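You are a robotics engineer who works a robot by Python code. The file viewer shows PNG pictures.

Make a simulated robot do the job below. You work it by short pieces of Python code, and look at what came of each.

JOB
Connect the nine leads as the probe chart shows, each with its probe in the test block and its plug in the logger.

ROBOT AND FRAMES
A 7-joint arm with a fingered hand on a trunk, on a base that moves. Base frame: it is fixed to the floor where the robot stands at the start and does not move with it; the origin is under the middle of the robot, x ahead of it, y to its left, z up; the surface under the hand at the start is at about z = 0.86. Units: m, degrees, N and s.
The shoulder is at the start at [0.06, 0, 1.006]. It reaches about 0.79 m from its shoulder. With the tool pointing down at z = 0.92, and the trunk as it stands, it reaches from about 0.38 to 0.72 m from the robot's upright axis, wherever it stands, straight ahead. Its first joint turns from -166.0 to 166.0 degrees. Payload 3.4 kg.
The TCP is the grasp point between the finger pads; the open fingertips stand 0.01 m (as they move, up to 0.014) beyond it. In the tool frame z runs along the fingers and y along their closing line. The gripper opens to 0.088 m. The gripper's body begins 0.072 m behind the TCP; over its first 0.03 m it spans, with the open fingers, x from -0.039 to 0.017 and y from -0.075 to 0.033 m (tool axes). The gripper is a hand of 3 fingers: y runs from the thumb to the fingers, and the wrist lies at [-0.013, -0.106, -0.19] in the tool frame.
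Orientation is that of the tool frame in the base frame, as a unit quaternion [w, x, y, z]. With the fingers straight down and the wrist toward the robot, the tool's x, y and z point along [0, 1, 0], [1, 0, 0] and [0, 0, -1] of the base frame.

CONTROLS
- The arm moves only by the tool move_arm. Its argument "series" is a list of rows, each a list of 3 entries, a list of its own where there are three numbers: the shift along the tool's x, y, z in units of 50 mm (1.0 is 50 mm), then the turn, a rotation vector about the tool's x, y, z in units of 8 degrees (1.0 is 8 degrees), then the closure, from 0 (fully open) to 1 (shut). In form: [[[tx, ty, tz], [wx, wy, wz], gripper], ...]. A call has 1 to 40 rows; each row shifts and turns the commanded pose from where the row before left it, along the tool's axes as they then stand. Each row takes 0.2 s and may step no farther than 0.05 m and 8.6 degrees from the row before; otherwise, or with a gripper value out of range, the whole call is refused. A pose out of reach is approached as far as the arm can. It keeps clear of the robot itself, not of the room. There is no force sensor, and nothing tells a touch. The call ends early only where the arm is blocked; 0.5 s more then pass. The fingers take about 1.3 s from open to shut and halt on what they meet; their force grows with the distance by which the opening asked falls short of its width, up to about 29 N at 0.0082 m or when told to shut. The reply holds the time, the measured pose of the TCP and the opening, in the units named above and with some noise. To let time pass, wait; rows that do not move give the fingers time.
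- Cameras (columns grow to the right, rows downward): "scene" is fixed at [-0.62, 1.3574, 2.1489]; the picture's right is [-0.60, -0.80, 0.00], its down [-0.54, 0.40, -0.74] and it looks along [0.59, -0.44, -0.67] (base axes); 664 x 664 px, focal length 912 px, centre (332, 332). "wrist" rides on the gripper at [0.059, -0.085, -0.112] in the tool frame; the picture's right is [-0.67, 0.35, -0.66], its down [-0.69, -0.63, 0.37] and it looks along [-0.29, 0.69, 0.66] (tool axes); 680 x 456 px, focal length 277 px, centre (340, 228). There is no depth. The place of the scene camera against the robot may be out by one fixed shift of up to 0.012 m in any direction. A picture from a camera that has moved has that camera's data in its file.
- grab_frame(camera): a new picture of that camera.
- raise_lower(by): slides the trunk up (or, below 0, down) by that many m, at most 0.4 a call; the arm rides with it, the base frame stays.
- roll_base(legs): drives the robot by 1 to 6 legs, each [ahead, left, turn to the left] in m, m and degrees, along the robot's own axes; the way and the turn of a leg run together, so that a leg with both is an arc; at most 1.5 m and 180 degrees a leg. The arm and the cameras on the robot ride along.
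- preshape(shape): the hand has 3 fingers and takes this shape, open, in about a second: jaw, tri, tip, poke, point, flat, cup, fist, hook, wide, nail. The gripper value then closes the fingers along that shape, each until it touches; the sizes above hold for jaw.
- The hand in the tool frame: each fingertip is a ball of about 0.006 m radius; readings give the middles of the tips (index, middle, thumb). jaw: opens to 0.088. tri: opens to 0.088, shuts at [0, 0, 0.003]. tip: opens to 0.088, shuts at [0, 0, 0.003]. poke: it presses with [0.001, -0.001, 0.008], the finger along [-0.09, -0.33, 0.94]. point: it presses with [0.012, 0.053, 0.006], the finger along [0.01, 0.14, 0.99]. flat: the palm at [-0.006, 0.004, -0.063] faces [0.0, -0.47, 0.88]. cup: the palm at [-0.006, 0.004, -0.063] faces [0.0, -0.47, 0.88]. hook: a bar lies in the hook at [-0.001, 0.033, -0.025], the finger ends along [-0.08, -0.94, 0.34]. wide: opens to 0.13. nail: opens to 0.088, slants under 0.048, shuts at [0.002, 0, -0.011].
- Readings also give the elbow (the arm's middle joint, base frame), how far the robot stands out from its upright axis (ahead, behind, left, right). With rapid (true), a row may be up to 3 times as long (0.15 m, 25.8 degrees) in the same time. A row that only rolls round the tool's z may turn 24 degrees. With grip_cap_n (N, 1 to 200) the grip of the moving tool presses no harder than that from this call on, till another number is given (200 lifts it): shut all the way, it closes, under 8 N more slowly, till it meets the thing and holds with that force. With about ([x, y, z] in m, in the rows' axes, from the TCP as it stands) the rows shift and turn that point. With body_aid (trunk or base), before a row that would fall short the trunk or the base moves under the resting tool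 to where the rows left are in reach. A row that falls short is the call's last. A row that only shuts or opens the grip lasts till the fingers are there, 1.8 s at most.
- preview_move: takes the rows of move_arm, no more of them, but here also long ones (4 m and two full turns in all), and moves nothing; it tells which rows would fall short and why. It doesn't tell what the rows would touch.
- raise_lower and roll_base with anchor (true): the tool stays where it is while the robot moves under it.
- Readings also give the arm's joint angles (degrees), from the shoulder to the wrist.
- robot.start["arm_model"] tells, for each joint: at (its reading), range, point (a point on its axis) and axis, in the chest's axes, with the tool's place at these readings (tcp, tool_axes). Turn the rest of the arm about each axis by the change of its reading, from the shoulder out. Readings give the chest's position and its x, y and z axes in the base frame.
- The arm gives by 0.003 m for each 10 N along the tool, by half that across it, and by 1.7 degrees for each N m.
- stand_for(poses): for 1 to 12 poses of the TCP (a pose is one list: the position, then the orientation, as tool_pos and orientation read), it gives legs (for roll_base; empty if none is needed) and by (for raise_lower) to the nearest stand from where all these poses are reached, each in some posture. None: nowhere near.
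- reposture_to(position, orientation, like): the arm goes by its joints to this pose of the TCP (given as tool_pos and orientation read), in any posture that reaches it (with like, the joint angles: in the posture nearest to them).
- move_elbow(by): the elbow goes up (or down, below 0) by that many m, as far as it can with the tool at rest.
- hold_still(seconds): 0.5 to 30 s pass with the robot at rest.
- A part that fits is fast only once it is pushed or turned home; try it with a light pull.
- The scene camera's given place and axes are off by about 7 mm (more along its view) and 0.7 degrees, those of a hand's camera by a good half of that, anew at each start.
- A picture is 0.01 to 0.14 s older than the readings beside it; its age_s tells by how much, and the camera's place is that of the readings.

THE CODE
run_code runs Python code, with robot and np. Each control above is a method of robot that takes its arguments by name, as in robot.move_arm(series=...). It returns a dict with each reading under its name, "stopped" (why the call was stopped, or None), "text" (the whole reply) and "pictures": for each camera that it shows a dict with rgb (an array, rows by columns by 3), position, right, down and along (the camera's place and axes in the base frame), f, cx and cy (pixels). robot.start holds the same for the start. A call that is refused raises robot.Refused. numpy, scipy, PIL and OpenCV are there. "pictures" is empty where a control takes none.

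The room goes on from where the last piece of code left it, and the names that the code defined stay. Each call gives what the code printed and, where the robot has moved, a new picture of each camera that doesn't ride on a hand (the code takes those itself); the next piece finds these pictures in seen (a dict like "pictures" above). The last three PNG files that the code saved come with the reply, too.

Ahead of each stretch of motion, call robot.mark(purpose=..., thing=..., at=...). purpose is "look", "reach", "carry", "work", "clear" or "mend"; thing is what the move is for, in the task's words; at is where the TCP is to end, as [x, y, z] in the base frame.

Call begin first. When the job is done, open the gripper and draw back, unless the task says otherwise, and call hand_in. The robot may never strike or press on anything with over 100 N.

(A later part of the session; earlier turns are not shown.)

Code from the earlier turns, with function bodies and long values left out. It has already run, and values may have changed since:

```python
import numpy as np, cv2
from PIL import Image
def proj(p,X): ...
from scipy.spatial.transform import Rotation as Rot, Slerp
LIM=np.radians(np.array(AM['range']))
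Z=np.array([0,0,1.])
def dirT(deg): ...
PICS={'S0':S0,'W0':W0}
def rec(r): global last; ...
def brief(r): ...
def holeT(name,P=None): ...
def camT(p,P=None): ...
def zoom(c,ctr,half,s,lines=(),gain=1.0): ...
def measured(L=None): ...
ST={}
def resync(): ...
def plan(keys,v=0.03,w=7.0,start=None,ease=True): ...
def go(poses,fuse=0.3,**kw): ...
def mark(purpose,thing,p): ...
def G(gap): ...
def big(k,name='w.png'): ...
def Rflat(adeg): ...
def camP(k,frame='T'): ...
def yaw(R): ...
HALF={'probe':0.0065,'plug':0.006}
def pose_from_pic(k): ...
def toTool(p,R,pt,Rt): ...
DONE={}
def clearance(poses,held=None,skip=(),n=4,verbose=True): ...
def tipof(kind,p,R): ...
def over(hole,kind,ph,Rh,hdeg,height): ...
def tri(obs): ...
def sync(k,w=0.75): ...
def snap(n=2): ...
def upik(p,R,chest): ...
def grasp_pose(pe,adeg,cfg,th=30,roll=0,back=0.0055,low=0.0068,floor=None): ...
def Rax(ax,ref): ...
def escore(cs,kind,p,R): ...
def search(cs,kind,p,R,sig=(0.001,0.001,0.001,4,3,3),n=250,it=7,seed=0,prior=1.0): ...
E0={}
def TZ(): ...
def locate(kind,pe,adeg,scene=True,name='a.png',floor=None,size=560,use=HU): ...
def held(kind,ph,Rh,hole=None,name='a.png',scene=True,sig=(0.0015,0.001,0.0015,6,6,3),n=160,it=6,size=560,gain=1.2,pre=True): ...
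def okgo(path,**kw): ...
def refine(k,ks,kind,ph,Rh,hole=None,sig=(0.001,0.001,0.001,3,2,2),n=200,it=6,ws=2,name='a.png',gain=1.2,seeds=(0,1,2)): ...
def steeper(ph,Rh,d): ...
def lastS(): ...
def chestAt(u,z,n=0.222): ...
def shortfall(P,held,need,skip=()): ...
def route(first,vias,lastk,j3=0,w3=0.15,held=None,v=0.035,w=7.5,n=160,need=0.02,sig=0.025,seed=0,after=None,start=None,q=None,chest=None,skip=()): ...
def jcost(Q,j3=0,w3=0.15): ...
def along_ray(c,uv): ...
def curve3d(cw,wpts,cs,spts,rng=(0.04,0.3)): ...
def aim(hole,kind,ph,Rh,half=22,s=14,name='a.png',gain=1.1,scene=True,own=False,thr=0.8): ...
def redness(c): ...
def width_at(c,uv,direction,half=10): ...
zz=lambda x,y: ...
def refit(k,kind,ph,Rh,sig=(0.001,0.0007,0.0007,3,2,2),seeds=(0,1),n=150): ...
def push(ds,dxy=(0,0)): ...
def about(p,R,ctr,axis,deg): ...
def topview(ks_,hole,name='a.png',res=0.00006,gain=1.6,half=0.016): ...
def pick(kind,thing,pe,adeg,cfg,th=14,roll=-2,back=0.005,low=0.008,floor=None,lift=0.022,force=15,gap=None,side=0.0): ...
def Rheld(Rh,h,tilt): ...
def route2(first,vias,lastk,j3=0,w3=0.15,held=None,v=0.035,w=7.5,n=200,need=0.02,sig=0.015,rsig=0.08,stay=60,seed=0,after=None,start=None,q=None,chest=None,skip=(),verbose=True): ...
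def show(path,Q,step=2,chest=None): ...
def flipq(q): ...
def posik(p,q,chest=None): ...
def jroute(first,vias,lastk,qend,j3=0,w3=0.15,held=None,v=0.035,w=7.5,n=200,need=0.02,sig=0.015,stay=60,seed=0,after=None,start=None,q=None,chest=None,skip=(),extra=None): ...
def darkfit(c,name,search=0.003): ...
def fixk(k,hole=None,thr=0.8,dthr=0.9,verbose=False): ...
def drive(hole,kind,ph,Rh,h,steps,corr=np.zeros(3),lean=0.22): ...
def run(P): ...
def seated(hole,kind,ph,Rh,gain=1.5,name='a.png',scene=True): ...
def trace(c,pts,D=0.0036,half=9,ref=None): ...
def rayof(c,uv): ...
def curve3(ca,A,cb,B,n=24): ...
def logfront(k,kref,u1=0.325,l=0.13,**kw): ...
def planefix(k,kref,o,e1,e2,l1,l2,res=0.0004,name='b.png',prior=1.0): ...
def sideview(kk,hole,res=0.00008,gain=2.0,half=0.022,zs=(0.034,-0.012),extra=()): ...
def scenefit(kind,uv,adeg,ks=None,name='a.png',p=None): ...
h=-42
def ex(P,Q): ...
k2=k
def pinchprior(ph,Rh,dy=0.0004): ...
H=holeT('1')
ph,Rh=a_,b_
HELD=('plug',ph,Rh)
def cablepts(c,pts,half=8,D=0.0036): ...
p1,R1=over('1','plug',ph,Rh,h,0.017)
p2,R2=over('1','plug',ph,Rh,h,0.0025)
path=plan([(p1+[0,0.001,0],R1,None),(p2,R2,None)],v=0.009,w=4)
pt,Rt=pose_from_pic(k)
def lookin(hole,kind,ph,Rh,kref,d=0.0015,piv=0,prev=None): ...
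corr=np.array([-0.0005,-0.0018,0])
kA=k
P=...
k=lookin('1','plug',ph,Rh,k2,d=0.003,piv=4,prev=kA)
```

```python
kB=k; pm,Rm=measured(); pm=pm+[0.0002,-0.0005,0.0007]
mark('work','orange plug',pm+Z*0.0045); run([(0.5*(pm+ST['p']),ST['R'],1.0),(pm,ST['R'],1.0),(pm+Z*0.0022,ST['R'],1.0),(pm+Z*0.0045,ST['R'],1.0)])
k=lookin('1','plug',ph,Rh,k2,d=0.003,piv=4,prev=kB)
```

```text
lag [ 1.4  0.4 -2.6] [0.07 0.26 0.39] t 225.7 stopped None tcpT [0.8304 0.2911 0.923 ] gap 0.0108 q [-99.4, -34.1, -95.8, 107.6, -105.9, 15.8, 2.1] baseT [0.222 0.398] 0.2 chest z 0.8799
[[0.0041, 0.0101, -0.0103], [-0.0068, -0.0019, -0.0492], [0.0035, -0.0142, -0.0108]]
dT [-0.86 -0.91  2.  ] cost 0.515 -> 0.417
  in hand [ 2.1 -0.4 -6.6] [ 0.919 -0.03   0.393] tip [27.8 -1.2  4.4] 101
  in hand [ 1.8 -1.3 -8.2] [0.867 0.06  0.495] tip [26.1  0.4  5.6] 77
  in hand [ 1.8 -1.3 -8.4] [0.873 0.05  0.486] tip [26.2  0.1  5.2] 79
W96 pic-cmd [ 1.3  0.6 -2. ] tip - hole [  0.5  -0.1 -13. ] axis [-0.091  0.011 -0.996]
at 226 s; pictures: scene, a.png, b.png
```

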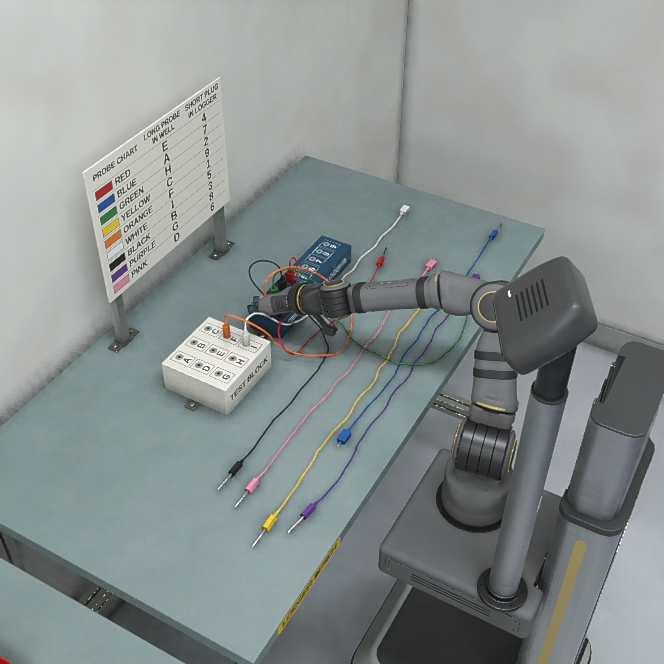

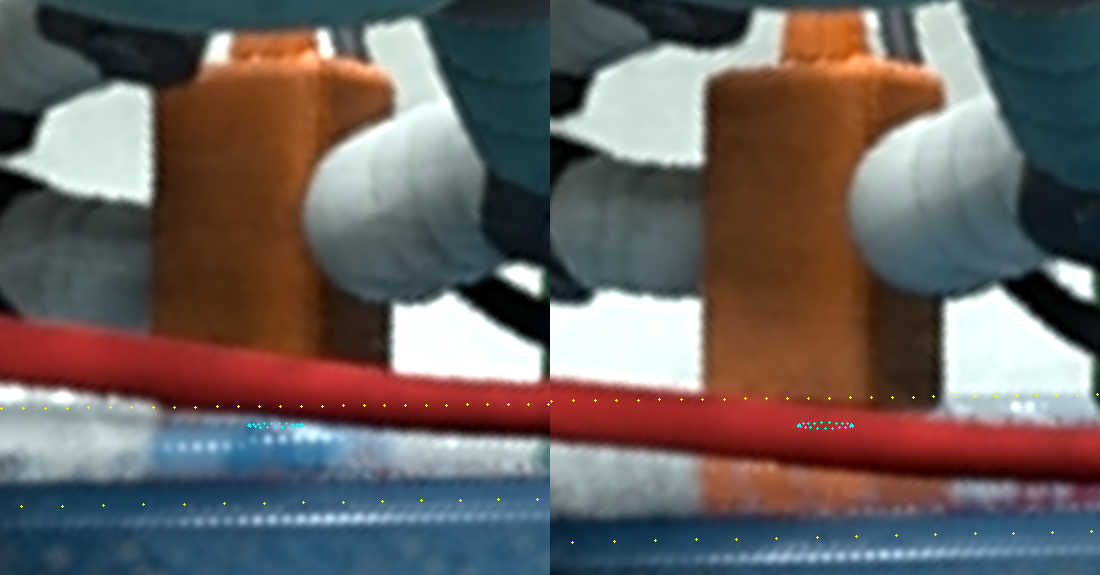

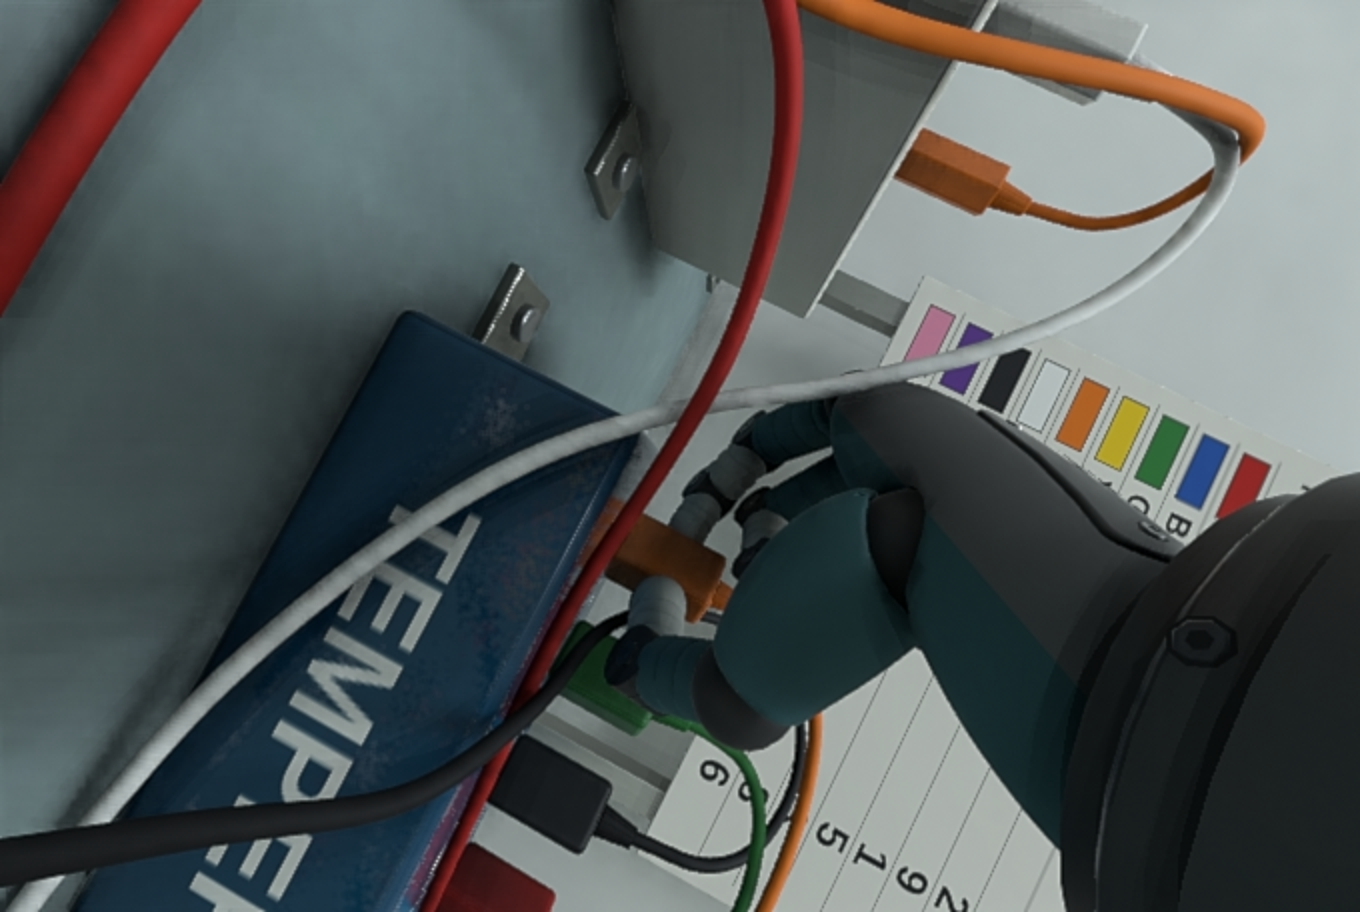

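```python
DONE['1']='orange'
def nominal(kind,th,cfg='D',back=0.005,low=0.008):
    pe=np.array([0.6,0.6,TZ()+HALF[kind]]); pg,Rg=grasp_pose(pe,90,cfg,th=th,roll=0,back=back,low=low); return toTool(pe,Rflat(90),pg,Rg)
for u_ in (0.50,0.54,0.58):
    ch=chestAt(u_,0.879); print('base u',u_)
    for nm in ('yellow probe','black probe'):
        pe,Re=E0[nm]; pg,Rg=grasp_pose(pe,yaw(Re),'D',th=14,roll=-2,back=0.005,low=0.008); q_,m_=upik(pg,Rg,ch); print('  pick',nm,q_.round(0),round(m_,3))
    for hole,h_ in (('C',-105),('C',-95),('B',-85),('B',-75)):
        for th_,ht in ((5,0.01),(14,0.01),(30,-0.042)):
            a_,b_=nominal('probe',14); a_,b_=steeper(a_,b_,th_-14); p_,R_=over(hole,'probe',a_,b_,h_,ht); q_,m_=upik(p_,R_,ch); print('  ',hole,h_,th_,ht,q_.round(0),round(m_,3),end=' ')
            if u_==0.58: clearance([(p_,R_,1)],('probe',a_,b_),n=4)
            else: print()
```

```text
base u 0.5
  pick yellow probe [-47. -22.   0. 135. -29.  36.  70.] 0
  pick black probe [-21.  -8.   0. 123.  -3.  28.  28.] 0
   C -105 5 0.01 [-14.  61.   0.  25. -85.  82.  -2.] 0 
   C -105 14 0.01 [-13.  65.   0.  14. -77.  83.  -5.] 0 
   C -105 30 -0.042 [-11.  53.   0.  36. -66.  77.  12.] 0 
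   C -95 5 0.01 [-13.  44.   0.  55. -89.  71.  11.] 0 
   C -95 14 0.01 [-13.  43.   0.  52. -80.  69.   9.] 0 
   C -95 30 -0.042 [-10.  40.   0.  57. -67.  63.  16.] 0 
   B -85 5 0.01 [-18.  37.   0.  66. -92.  65.  15.] 0 
   B -85 14 0.01 [-17.  36.   0.  63. -82.  63.  13.] 0 
   B -85 30 -0.042 [-14.  35.   0.  66. -69.  57.  17.] 0 
   B -75 5 0.01 [-16.  29.   0.  79. -98.  54.  22.] 0 
   B -75 14 0.01 [-15.  28.   0.  76. -86.  51.  16.] 0 
   B -75 30 -0.042 [-12.  28.   0.  76. -71.  44.  16.] 0 
base u 0.54
  pick yellow probe [-40. -29.   0. 141. -21.  35.  57.] 0
  pick black probe [-13. -11.   0. 126.   7.  28.  13.] 0
   C -105 5 0.01 [-10.  55.   0.  36. -86.  78.   3.] 0 
   C -105 14 0.01 [ -9.  56.   0.  30. -78.  77.   1.] 0 
   C -105 30 -0.042 [ -7.  50.   0.  41. -66.  72.  12.] 0 
   C -95 5 0.01 [ -9.  41.   0.  59. -90.  66.  13.] 0 
   C -95 14 0.01 [ -8.  40.   0.  56. -81.  65.  10.] 0 
   C -95 30 -0.042 [ -6.  39.   0.  60. -68.  59.  15.] 0 
   B -85 5 0.01 [-13.  34.   0.  71. -94.  61.  17.] 0 
   B -85 14 0.01 [-12.  33.   0.  67. -83.  58.  14.] 0 
   B -85 30 -0.042 [ -9.  33.   0.  69. -70.  52.  16.] 0 
   B -75 5 0.01 [ -11.   26.    0.   82. -101.   50.   24.] 0 
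   B -75 14 0.01 [-10.  25.   0.  79. -88.  46.  17.] 0 
   B -75 30 -0.042 [ -7.  26.   0.  79. -71.  40.  15.] 0 
base u 0.58
  pick yellow probe [-30. -35.   0. 145. -11.  34.  41.] 0
  pick black probe [ -5. -12.   0. 127.  17.  30.  -2.] 0
   C -105 5 0.01 [ -6.  52.   0.  41. -87.  73.   5.] 0 clear: block 0mm camera@0, orange arc 10mm tip_@0, tail F 24mm tip_@0, in F 34mm tip_@0
   C -105 14 0.01 [ -5.  52.   0.  35. -78.  73.   3.] 0 clear: block 10mm pin@0, orange arc 11mm tip_@0, tail F 25mm tip_@0, in F 35mm tip_@0
   C -105 30 -0.042 [ -2.  48.   0.  44. -66.  68.  12.] 0 clear: block -2mm body@0, orange arc 4mm tip_@0, in F 4mm tip_@0, tail F 10mm tip_@0
   C -95 5 0.01 [ -4.  40.   0.  62. -91.  62.  14.] 0 clear: block -2mm camera@0, orange arc 7mm tip_@0, tail F 21mm tip_@0, in F 33mm tip_@0
   C -95 14 0.01 [ -4.  39.   0.  58. -81.  60.  10.] 0 clear: orange arc 8mm tip_@0, block 10mm pin@0, tail F 22mm tip_@0, in F 34mm tip_@0
   C -95 30 -0.042 [ -1.  38.   0.  61. -67.  55.  13.] 0 clear: block -2mm body@0, in F -1mm tip_@0, orange arc -1mm tip_@0, tail F 5mm tip_@0
   B -85 5 0.01 [ -8.  32.   0.  73. -96.  56.  19.] 0 clear: block 10mm pin@0, orange arc 39mm tip_@0, tail F 50mm tip_@0, in F 53mm tip_@0
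   B -85 14 0.01 [ -7.  31.   0.  70. -84.  53.  14.] 0 clear: block 10mm pin@0, orange arc 39mm tip_@0, tail F 50mm tip_@0, in F 54mm tip_@0
   B -85 30 -0.042 [ -5.  31.   0.  71. -70.  47.  15.] 0 clear: block -2mm body@0, table 28mm pin@0, orange arc 36mm tip_@0, in F 37mm tip_@0
   B -75 5 0.01 [  -6.   25.    0.   84. -104.   45.   26.] 0 clear: block 0mm camera@0, orange arc 33mm tip_@0, tail F 45mm tip_@0, in F 49mm tip_@0
   B -75 14 0.01 [ -5.  24.   0.  80. -90.  41.  18.] 0 clear: block 10mm pin@0, orange arc 33mm tip_@0, tail F 45mm tip_@0, in F 50mm tip_@0
   B -75 30 -0.042 [ -2.  26.   0.  80. -71.  35.  13.] 0 clear: block -2mm body@0, table 28mm pin@0, orange arc 30mm tip_@0, in F 32mm tip_@0
at 226 s; pictures: none, as the robot has not moved
```

```python
print(np.degrees(LIM).round())
pe1,Re=E0['yellow probe']; pe1,ad1=scenefit('probe',None,yaw(Re),p=pe1)
pg,Rg=grasp_pose(pe1,ad1,'D',th=14,roll=-2,back=0.005,low=0.008)
DU=0.182; g0=G(0.025)
p0,R0=ST['p']-Z*0.002,ST['R'].copy(); hb=-dirT(h); s0=(p0,R0,g0)
first=[(p0+hb*0.010+Z*0.012,R0,g0),(p0+hb*0.028+Z*0.05,R0,g0)]
pend=pg+[0.0,-DU,0.085]; best=None
for seed in (0,1,2):
    P_,Q_=route(first,[(np.array([0.735,0.37,1.04]),0.25),(np.array([0.62,0.48,1.0]),0.7)],[(pend,Rg,g0)],start=s0,n=150,seed=seed,w3=0.3)
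    c_=jcost(Q_,0,0.3)+0.5*len(P_)
    if best is None or c_<best[2]: best=(P_,Q_,c_)
path,Q,c=best; show(path,Q); clearance(path,n=6)
```

```text
[[-164.  164.]
 [ -84.  118.]
 [-147.  147.]
 [   2.  147.]
 [-164.  164.]
 [-115.  115.]
 [-172.  172.]]
probe [([0.5389, 0.734, 0.866], np.float64(91.2), 77), ([0.5389, 0.7343, 0.8661], np.float64(91.1), 77)]
route 16 rows cost 49.4 short 12.0 vias [[0.712, 0.379, 1.016, 0.27], [0.602, 0.477, 0.974, 0.698]]
end [-64. -42. -21. 130. -34.  57.  58.] j1 -97..-64 j4 108..130 j5 -103..-34 j6 15..60 j7 -17..58 step 18 miss 0 elbow [0.23 0.26 1.1 ]
route 16 rows cost 49.4 short 12.0 vias [[0.728, 0.374, 1.01, 0.225], [0.603, 0.477, 0.981, 0.689]]
end [-64. -42. -21. 130. -34.  57.  58.] j1 -97..-64 j4 108..130 j5 -103..-34 j6 15..62 j7 -17..58 step 18 miss 0 elbow [0.23 0.26 1.1 ]
route 16 rows cost 49.8 short 12.1 vias [[0.74, 0.37, 1.013, 0.22], [0.602, 0.492, 0.969, 0.769]]
end [-66. -42. -22. 130. -35.  58.  59.] j1 -97..-66 j4 108..130 j5 -103..-35 j6 15..62 j7 -17..59 step 18 miss 0 elbow [0.23 0.26 1.09]
[0.813 0.307 0.965] h -42 dip 27 [-90. -27. -86. 108. -85.  15. -12.] [0.32 0.29 1.11]
[0.772 0.34  0.999] h -43 dip 35 [-78. -31. -65. 110. -72.  28. -15.] [0.29 0.27 1.11]
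[0.729 0.373 1.01 ] h -43 dip 46 [-73. -35. -52. 112. -65.  39.  -6.] [0.27 0.27 1.11]
[0.68  0.412 1.005] h -46 dip 59 [-70. -36. -42. 114. -58.  50.   6.] [0.26 0.27 1.11]
[0.634 0.449 0.992] h -50 dip 71 [-69. -37. -35. 116. -50.  59.  18.] [0.25 0.27 1.1 ]
[0.593 0.488 0.977] h -47 dip 84 [-68. -39. -30. 119. -42.  62.  31.] [0.25 0.27 1.1 ]
[0.558 0.525 0.957] h 95 dip 84 [-66. -40. -24. 125. -37.  61.  47.] [0.24 0.26 1.1 ]
[0.539 0.549 0.942] h 99 dip 76 [-64. -42. -21. 130. -34.  57.  58.] [0.23 0.26 1.1 ]
clear: white arc -21mm heel@0, in 1 -5mm itip@0, tail 1 1mm itip@0, orange arc 1mm imcp@2, in 2 11mm ttip@0, logger 15mm itip@0
at 226 s; pictures: a.png
```

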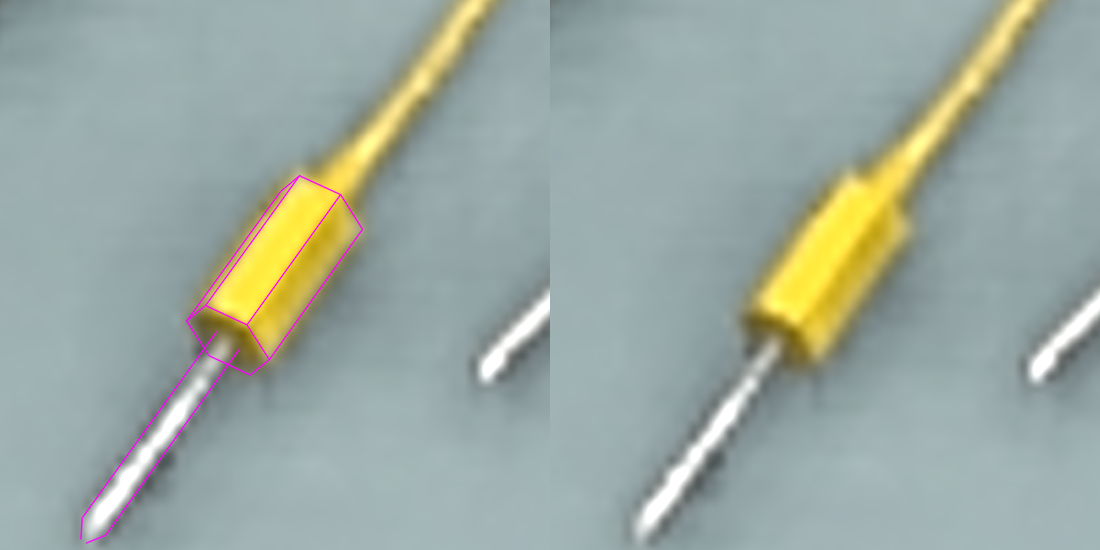

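```python
DU=0.152; pend=pg+[0.0,-DU,0.075]; best=None
for seed in (0,1):
    P_,Q_=route(first,[(np.array([0.73,0.38,1.03]),0.25),(np.array([0.61,0.50,0.99]),0.7)],[(pend,Rg,g0)],start=s0,n=150,seed=seed,w3=0.3,sig=0.015)
    c_=jcost(Q_,0,0.3)+0.5*len(P_)
    if best is None or c_<best[2]: best=(P_,Q_,c_)
path,Q,c=best; clearance(path,n=6)
mark('clear','orange plug',first[-1][0])
ok=go([(p0,R0,1.0),(p0,R0,g0)],fuse=0); print(last['fingertips'])
mark('reach','yellow probe',pg+Z*0.028)
if ok and okgo(path,fuse=0.5):
    r=rec(robot.roll_base(legs=[[0,DU,0]])); brief(r); resync(); print(r['stopped'])
    path=plan([(pg+Z*0.028,Rg,G(0.024))],v=0.02)
    if not r['stopped'] and np.linalg.norm(ST['p'][:2]-pg[:2])<0.03:
        okgo(path,fuse=0.5); k,pe1,ad1=locate('probe',pe1,ad1); big(k)
Image.fromarray(PICS[lastS()]['rgb']).crop((150,200,480,480)).resize((1320,1120),Image.BICUBIC).save('s.png')
```

```text
route 16 rows cost 50.1 short 12.1 vias [[0.719, 0.388, 1.016, 0.257], [0.61, 0.506, 0.98, 0.647]]
end [-67. -37. -20. 130. -35.  55.  64.] j1 -96..-67 j4 108..130 j5 -103..-35 j6 15..57 j7 -17..64 step 19 miss 0 elbow [0.24 0.28 1.11]
route 16 rows cost 49.8 short 12.0 vias [[0.728, 0.384, 1.016, 0.254], [0.612, 0.498, 0.975, 0.681]]
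end [-68. -37. -21. 130. -36.  55.  65.] j1 -97..-68 j4 108..130 j5 -103..-36 j6 15..59 j7 -17..65 step 18 miss 0 elbow [0.24 0.28 1.11]
clear: white arc -21mm heel@0, in 1 -5mm itip@0, tail 1 1mm itip@0, orange arc 1mm imcp@2, in 2 11mm ttip@0, logger 15mm itip@0
rows 2 err mm [ 1.1  0.6 -0.7] deg [0.13 0.21 0.41] t 227.1 stopped None tcpT [0.83   0.2911 0.923 ] gap 0.0262 q [-99.4, -34.3, -95.6, 107.8, -106.6, 16.0, 2.5] baseT [0.222 0.398] 0.2 chest z 0.88
[[0.0017, 0.0187, -0.0109], [-0.0079, -0.0025, -0.0403], [0.0006, -0.0205, -0.0109]]
rows 16 err mm [-0.1  0.1  0. ] deg [ 0.16 -0.05 -0.04] t 230.9 stopped None tcpT [0.5382 0.5778 0.932 ] gap 0.026 q [-68.0, -37.1, -20.6, 129.5, -35.6, 55.4, 64.3] baseT [0.222 0.398] 0.2 chest z 0.8781
t 232.5 stopped None tcpT [0.5384 0.7314 0.9318] gap 0.026 q [-68.0, -37.1, -20.5, 129.5, -35.6, 55.5, 64.3] baseT [0.221 0.553] 0.2 chest z 0.8791
None
rows 4 err mm [-1.8 -0.9  1.2] deg [ 0.03 -0.07 -0.11] t 233.8 stopped None tcpT [0.5374 0.7297 0.8865] gap 0.026 q [-65.1, -36.4, -20.9, 137.7, -38.0, 46.9, 67.3] baseT [0.221 0.553] 0.2 chest z 0.8791
W97 rings 6 pic-cmd [ 0.6  1.2 -0.1] end [0.54   0.7336 0.8661] 91.6 moved [ 1.1 -0.4] 0.5 score 51
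at 234 s; pictures: scene, a.png, w.png, s.png
```

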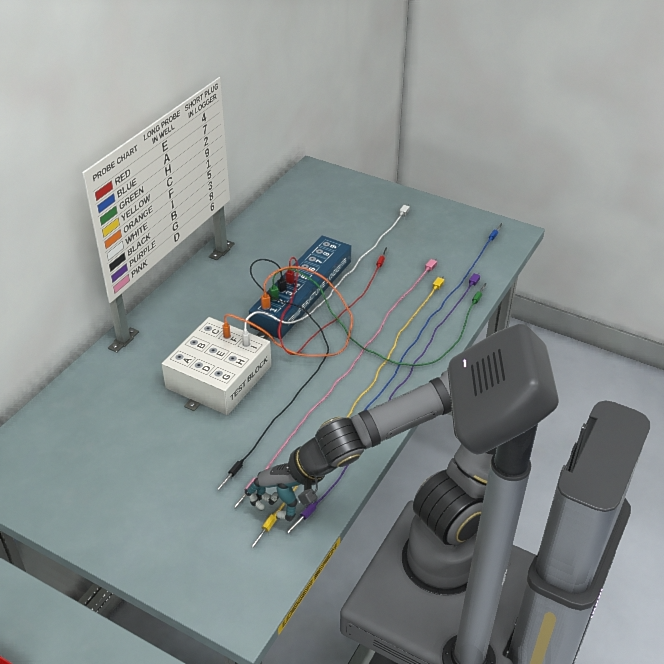

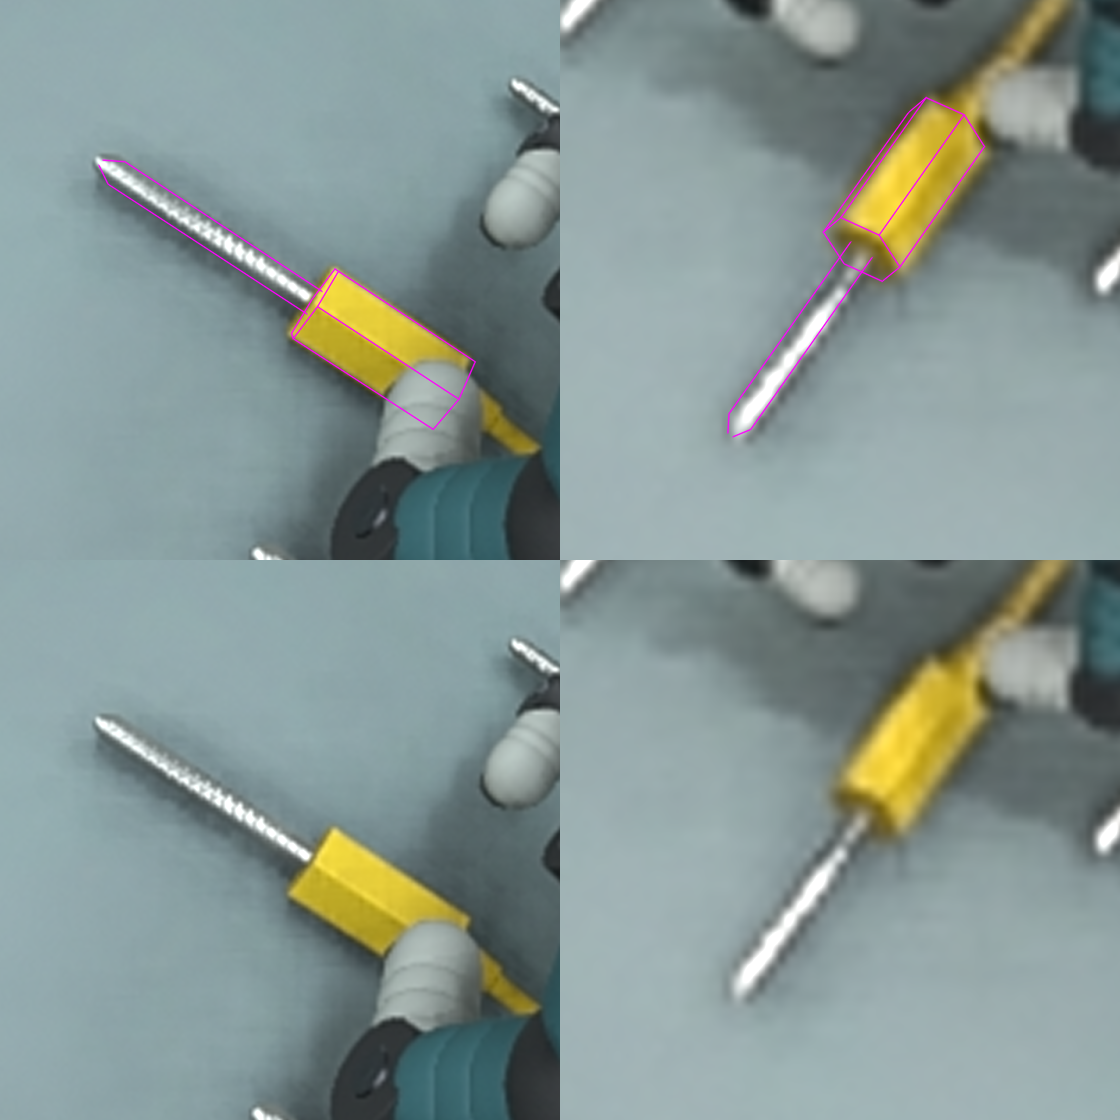

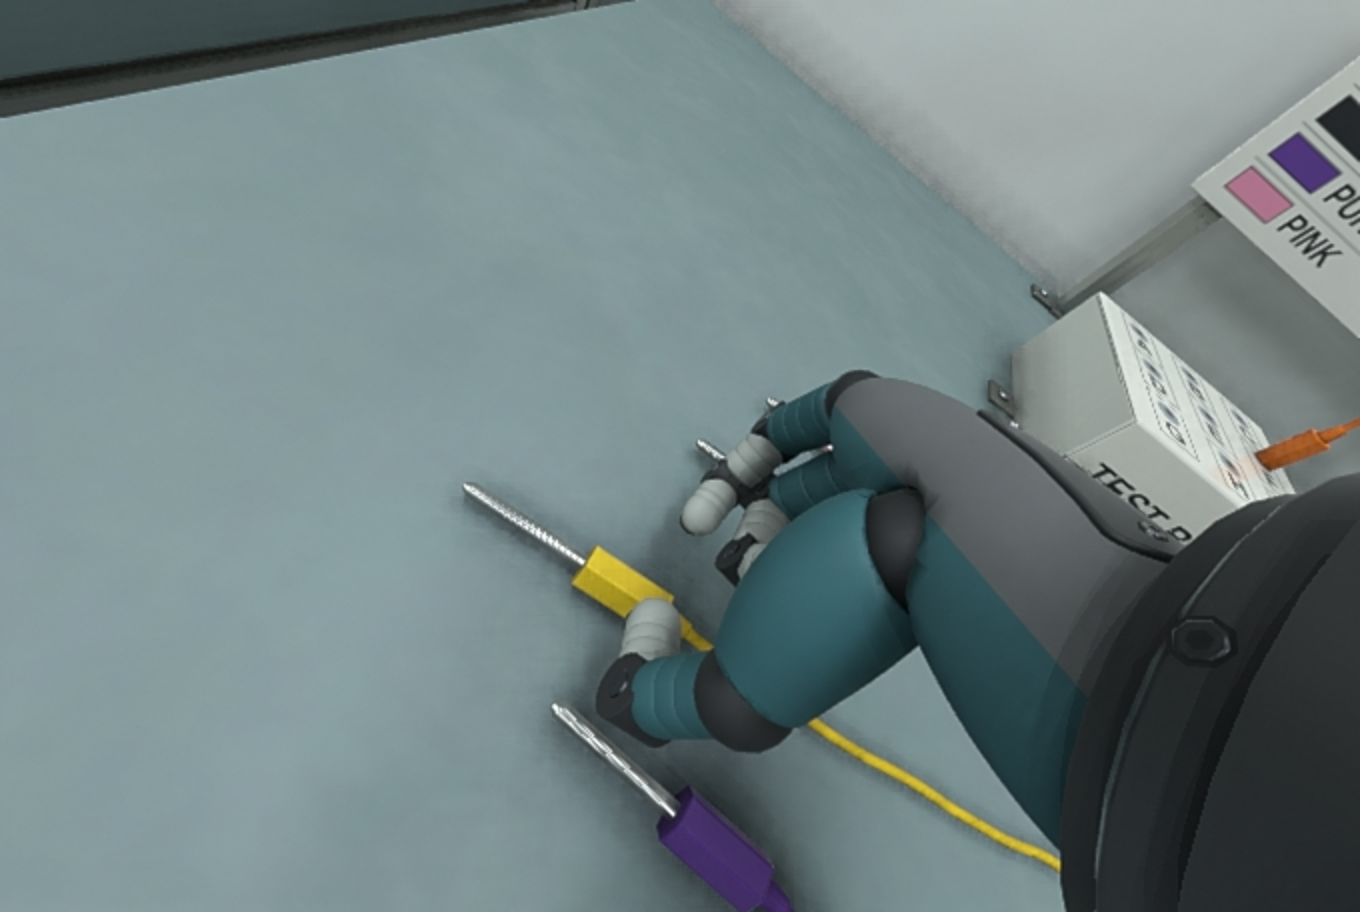

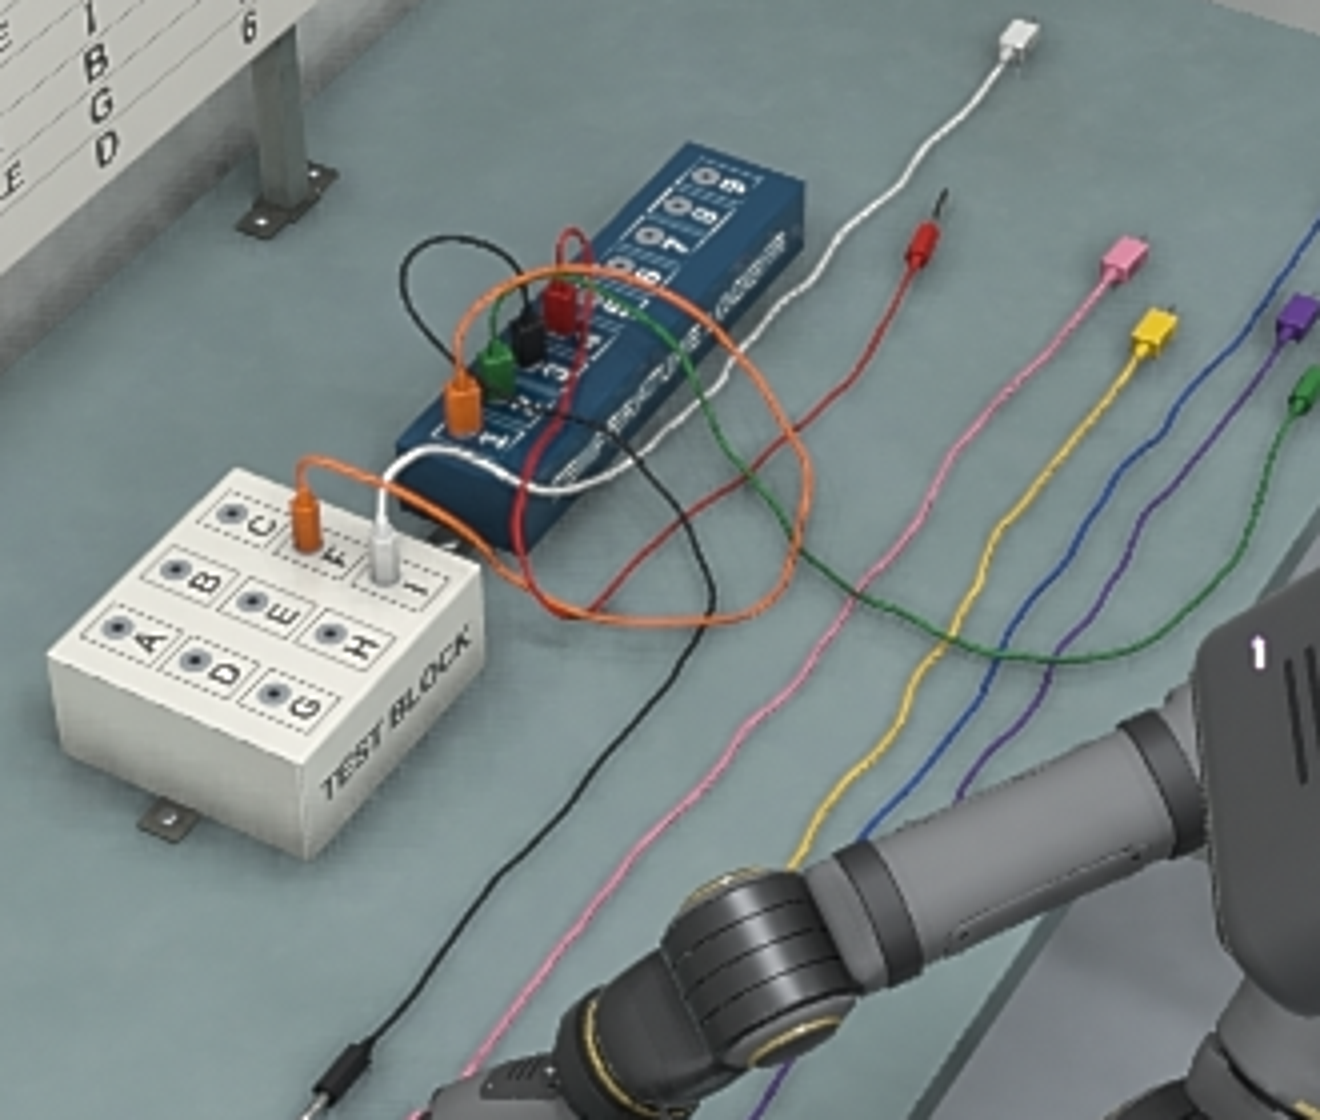

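```python
print(PICS[k].get('dT'), ((measured()[0]-ST['p'])*1e3).round(1))
res=pick('probe','yellow probe',pe1,ad1,'D',th=14,roll=-2,back=0.005,low=0.008,force=15,lift=0.025,gap=0.023)
if res:
    pg,Rg=res; ph,Rh=toTool(pe1,Rflat(ad1),pg,Rg); print((ph*1e3).round(1),Rh[:,0].round(3))
    k,ks,ph,Rh=held('probe',ph,Rh)
```

```text
[ 0.00153913  0.00146169 -0.00014716] [-1.4 -1.4  0.7]
rows 5 err mm [ 0.3 -0.8  0.5] deg [ 0.02 -0.14  0.12] t 236.1 stopped None tcpT [0.54   0.7283 0.8569] gap 0.0107 q [-65.0, -34.7, -23.0, 141.8, -41.1, 41.1, 69.7] baseT [0.221 0.553] 0.2 chest z 0.879
shut: [[0.0034, 0.0091, -0.0112], [-0.0069, -0.0035, -0.0421], [0.0026, -0.0133, -0.0117]]
rows 5 err mm [ 0.1 -0.5 -0.2] deg [ 0.03 -0.08  0.05] t 237.7 stopped None tcpT [0.5399 0.729  0.8818] gap 0.0058 q [-65.8, -36.1, -22.2, 138.0, -38.7, 46.0, 67.0] baseT [0.221 0.553] 0.2 chest z 0.879
lifted: [[0.0076, 0.0082, -0.0094], [-0.0069, -0.002, -0.049], [0.001, -0.0111, -0.0113]]
[ 5.5 -0.4 -8.3] [0.97  0.    0.242]
  in hand [ 5.9 -3.  -8.6] [ 0.92  -0.096  0.381] tip [57.4 -8.4 12.7] score 150
  in hand [ 8.7 -3.3 -7.5] [ 0.92  -0.098  0.379] tip [60.2 -8.8 13.7] score 140
W98 S71 rings 7 pic-cmd [-0.2  0.7  0.3] axis [-0.13   0.981 -0.143]
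at 238 s; pictures: scene, a.png
```

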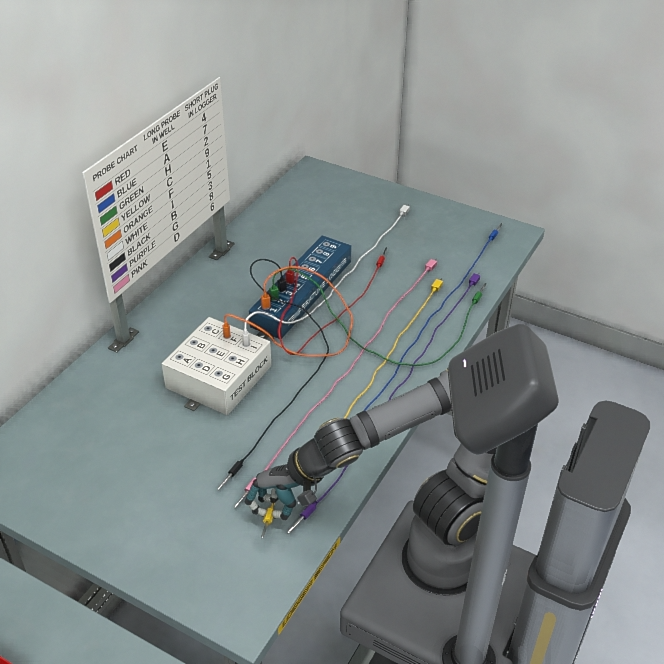

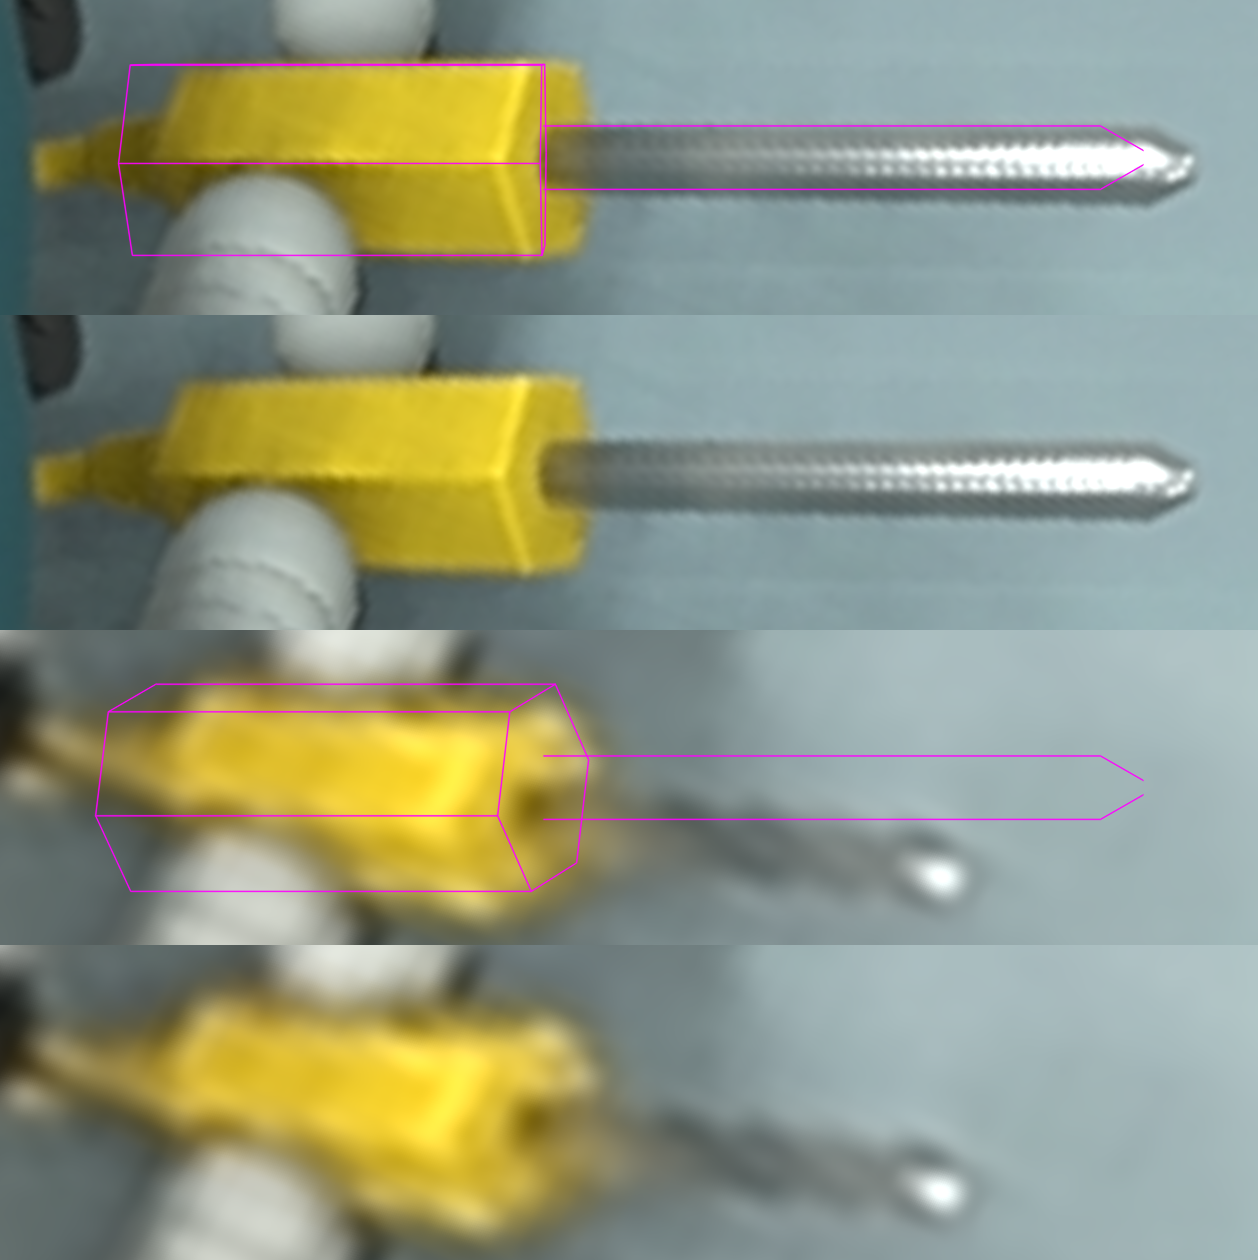

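```python
big(k)
cw=camT(PICS[k]); cs=camT(PICS[ks]); pt,Rt=pose_from_pic(k)
Image.fromarray(np.hstack([zoom(cw,proj(cw,pt+Rt@(ph+Rh[:,0]*0.015)),90,4,(),1.1),zoom(cs,proj(cs,pt+Rt@(ph+Rh[:,0]*0.015)),30,12,(),1.1)])).save('a.png')
print(proj(cw,pt+Rt@(ph+Rh[:,0]*0.015)),proj(cs,pt+Rt@(ph+Rh[:,0]*0.015)))
```

```text
[302.50161893 269.98522632] [265.81292944 522.17499459]
at 238 s; pictures: w.png, a.png
```

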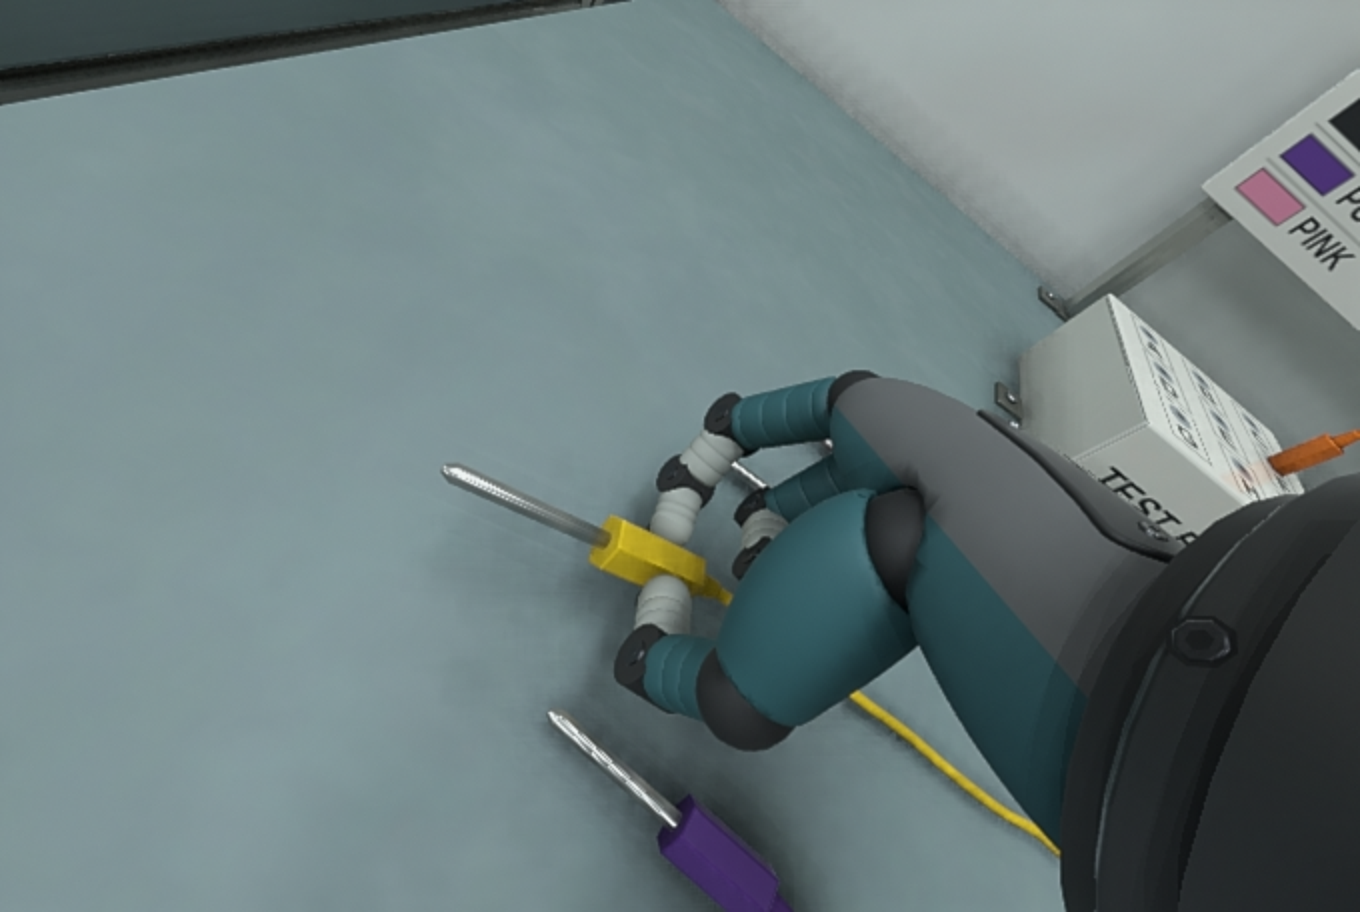

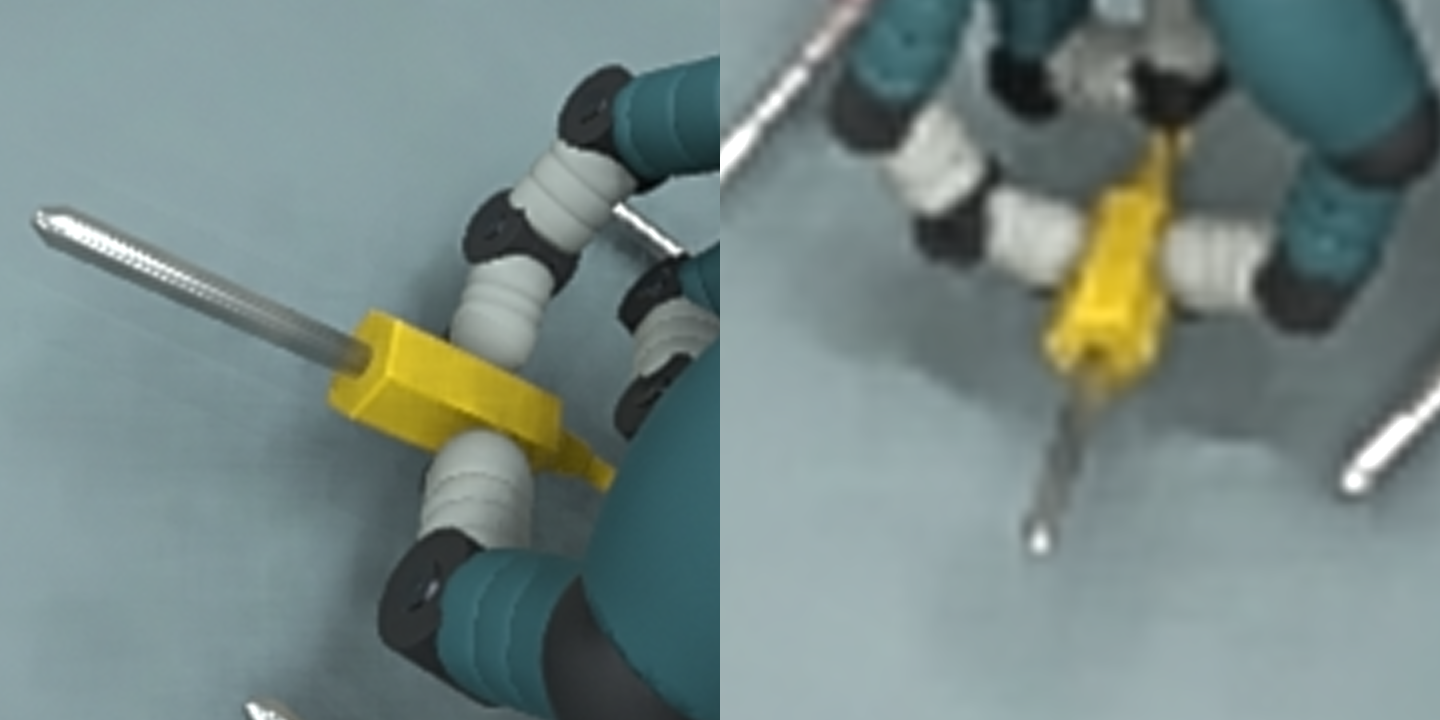

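```python
ow=np.array([302.50161893,269.98522632])-90; os_=np.array([265.81292944,522.17499459])-30
def tri2(a,b): return tri([(cw,ow+np.array(a)/4),(cs,os_+(np.array(b)-[720,0])/12)])
T,e1=tri2((33,217),(1039,548)); Rt_,e2=tri2((358,356),(1095,353)); print(((T-pt)@Rt*1e3).round(1),((Rt_-pt)@Rt*1e3).round(1),np.array(e1)*1e3,np.array(e2)*1e3,np.linalg.norm(T-Rt_))
ax=(T-Rt_)/np.linalg.norm(T-Rt_); p5=Rt_-ax*0.014; best=None
for roll in (0,20,40):
    R5=Rax(ax,Rt@Rh)@Rot.from_rotvec([roll,0,0],degrees=True).as_matrix(); s_=escore([camP(k)],'probe',p5,R5); print(roll,round(s_))
    o=search([camP(k)],'probe',p5,R5,sig=(0.001,0.001,0.001,8,3,3),n=150,it=6)
    if best is None or o[2]>best[2]: best=o
a_,b_=toTool(best[0],best[1],pt,Rt); ph,Rh=refine(k,ks,'probe',a_,b_); print(Rh.round(2),(Rt@Rh[:,0]).round(2))
```

```text
[ 60.8 -22.2  -7.9] [22.1 -7.9 -7.8] [0.1871805 0.1871805] [0.24720406 0.24720406] 0.041319958534958734
0 39
20 67
40 35
  in hand [ 8.5 -3.5 -8.1] [ 0.944 -0.33   0.004] tip [ 61.4 -22.   -7.8] score 410 
  in hand [ 8.5 -3.5 -8. ] [ 0.944 -0.331  0.005] tip [ 61.4 -22.   -7.7] score 409 
  in hand [ 8.7 -3.6 -8.2] [ 0.942 -0.335 -0.005] tip [ 61.4 -22.4  -8.5] score 408 
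[[ 0.94 -0.33 -0.  ]
 [-0.33 -0.94 -0.02]
 [ 0.    0.01 -1.  ]] [-0.35  0.91  0.24]
at 238 s; pictures: a.png
```

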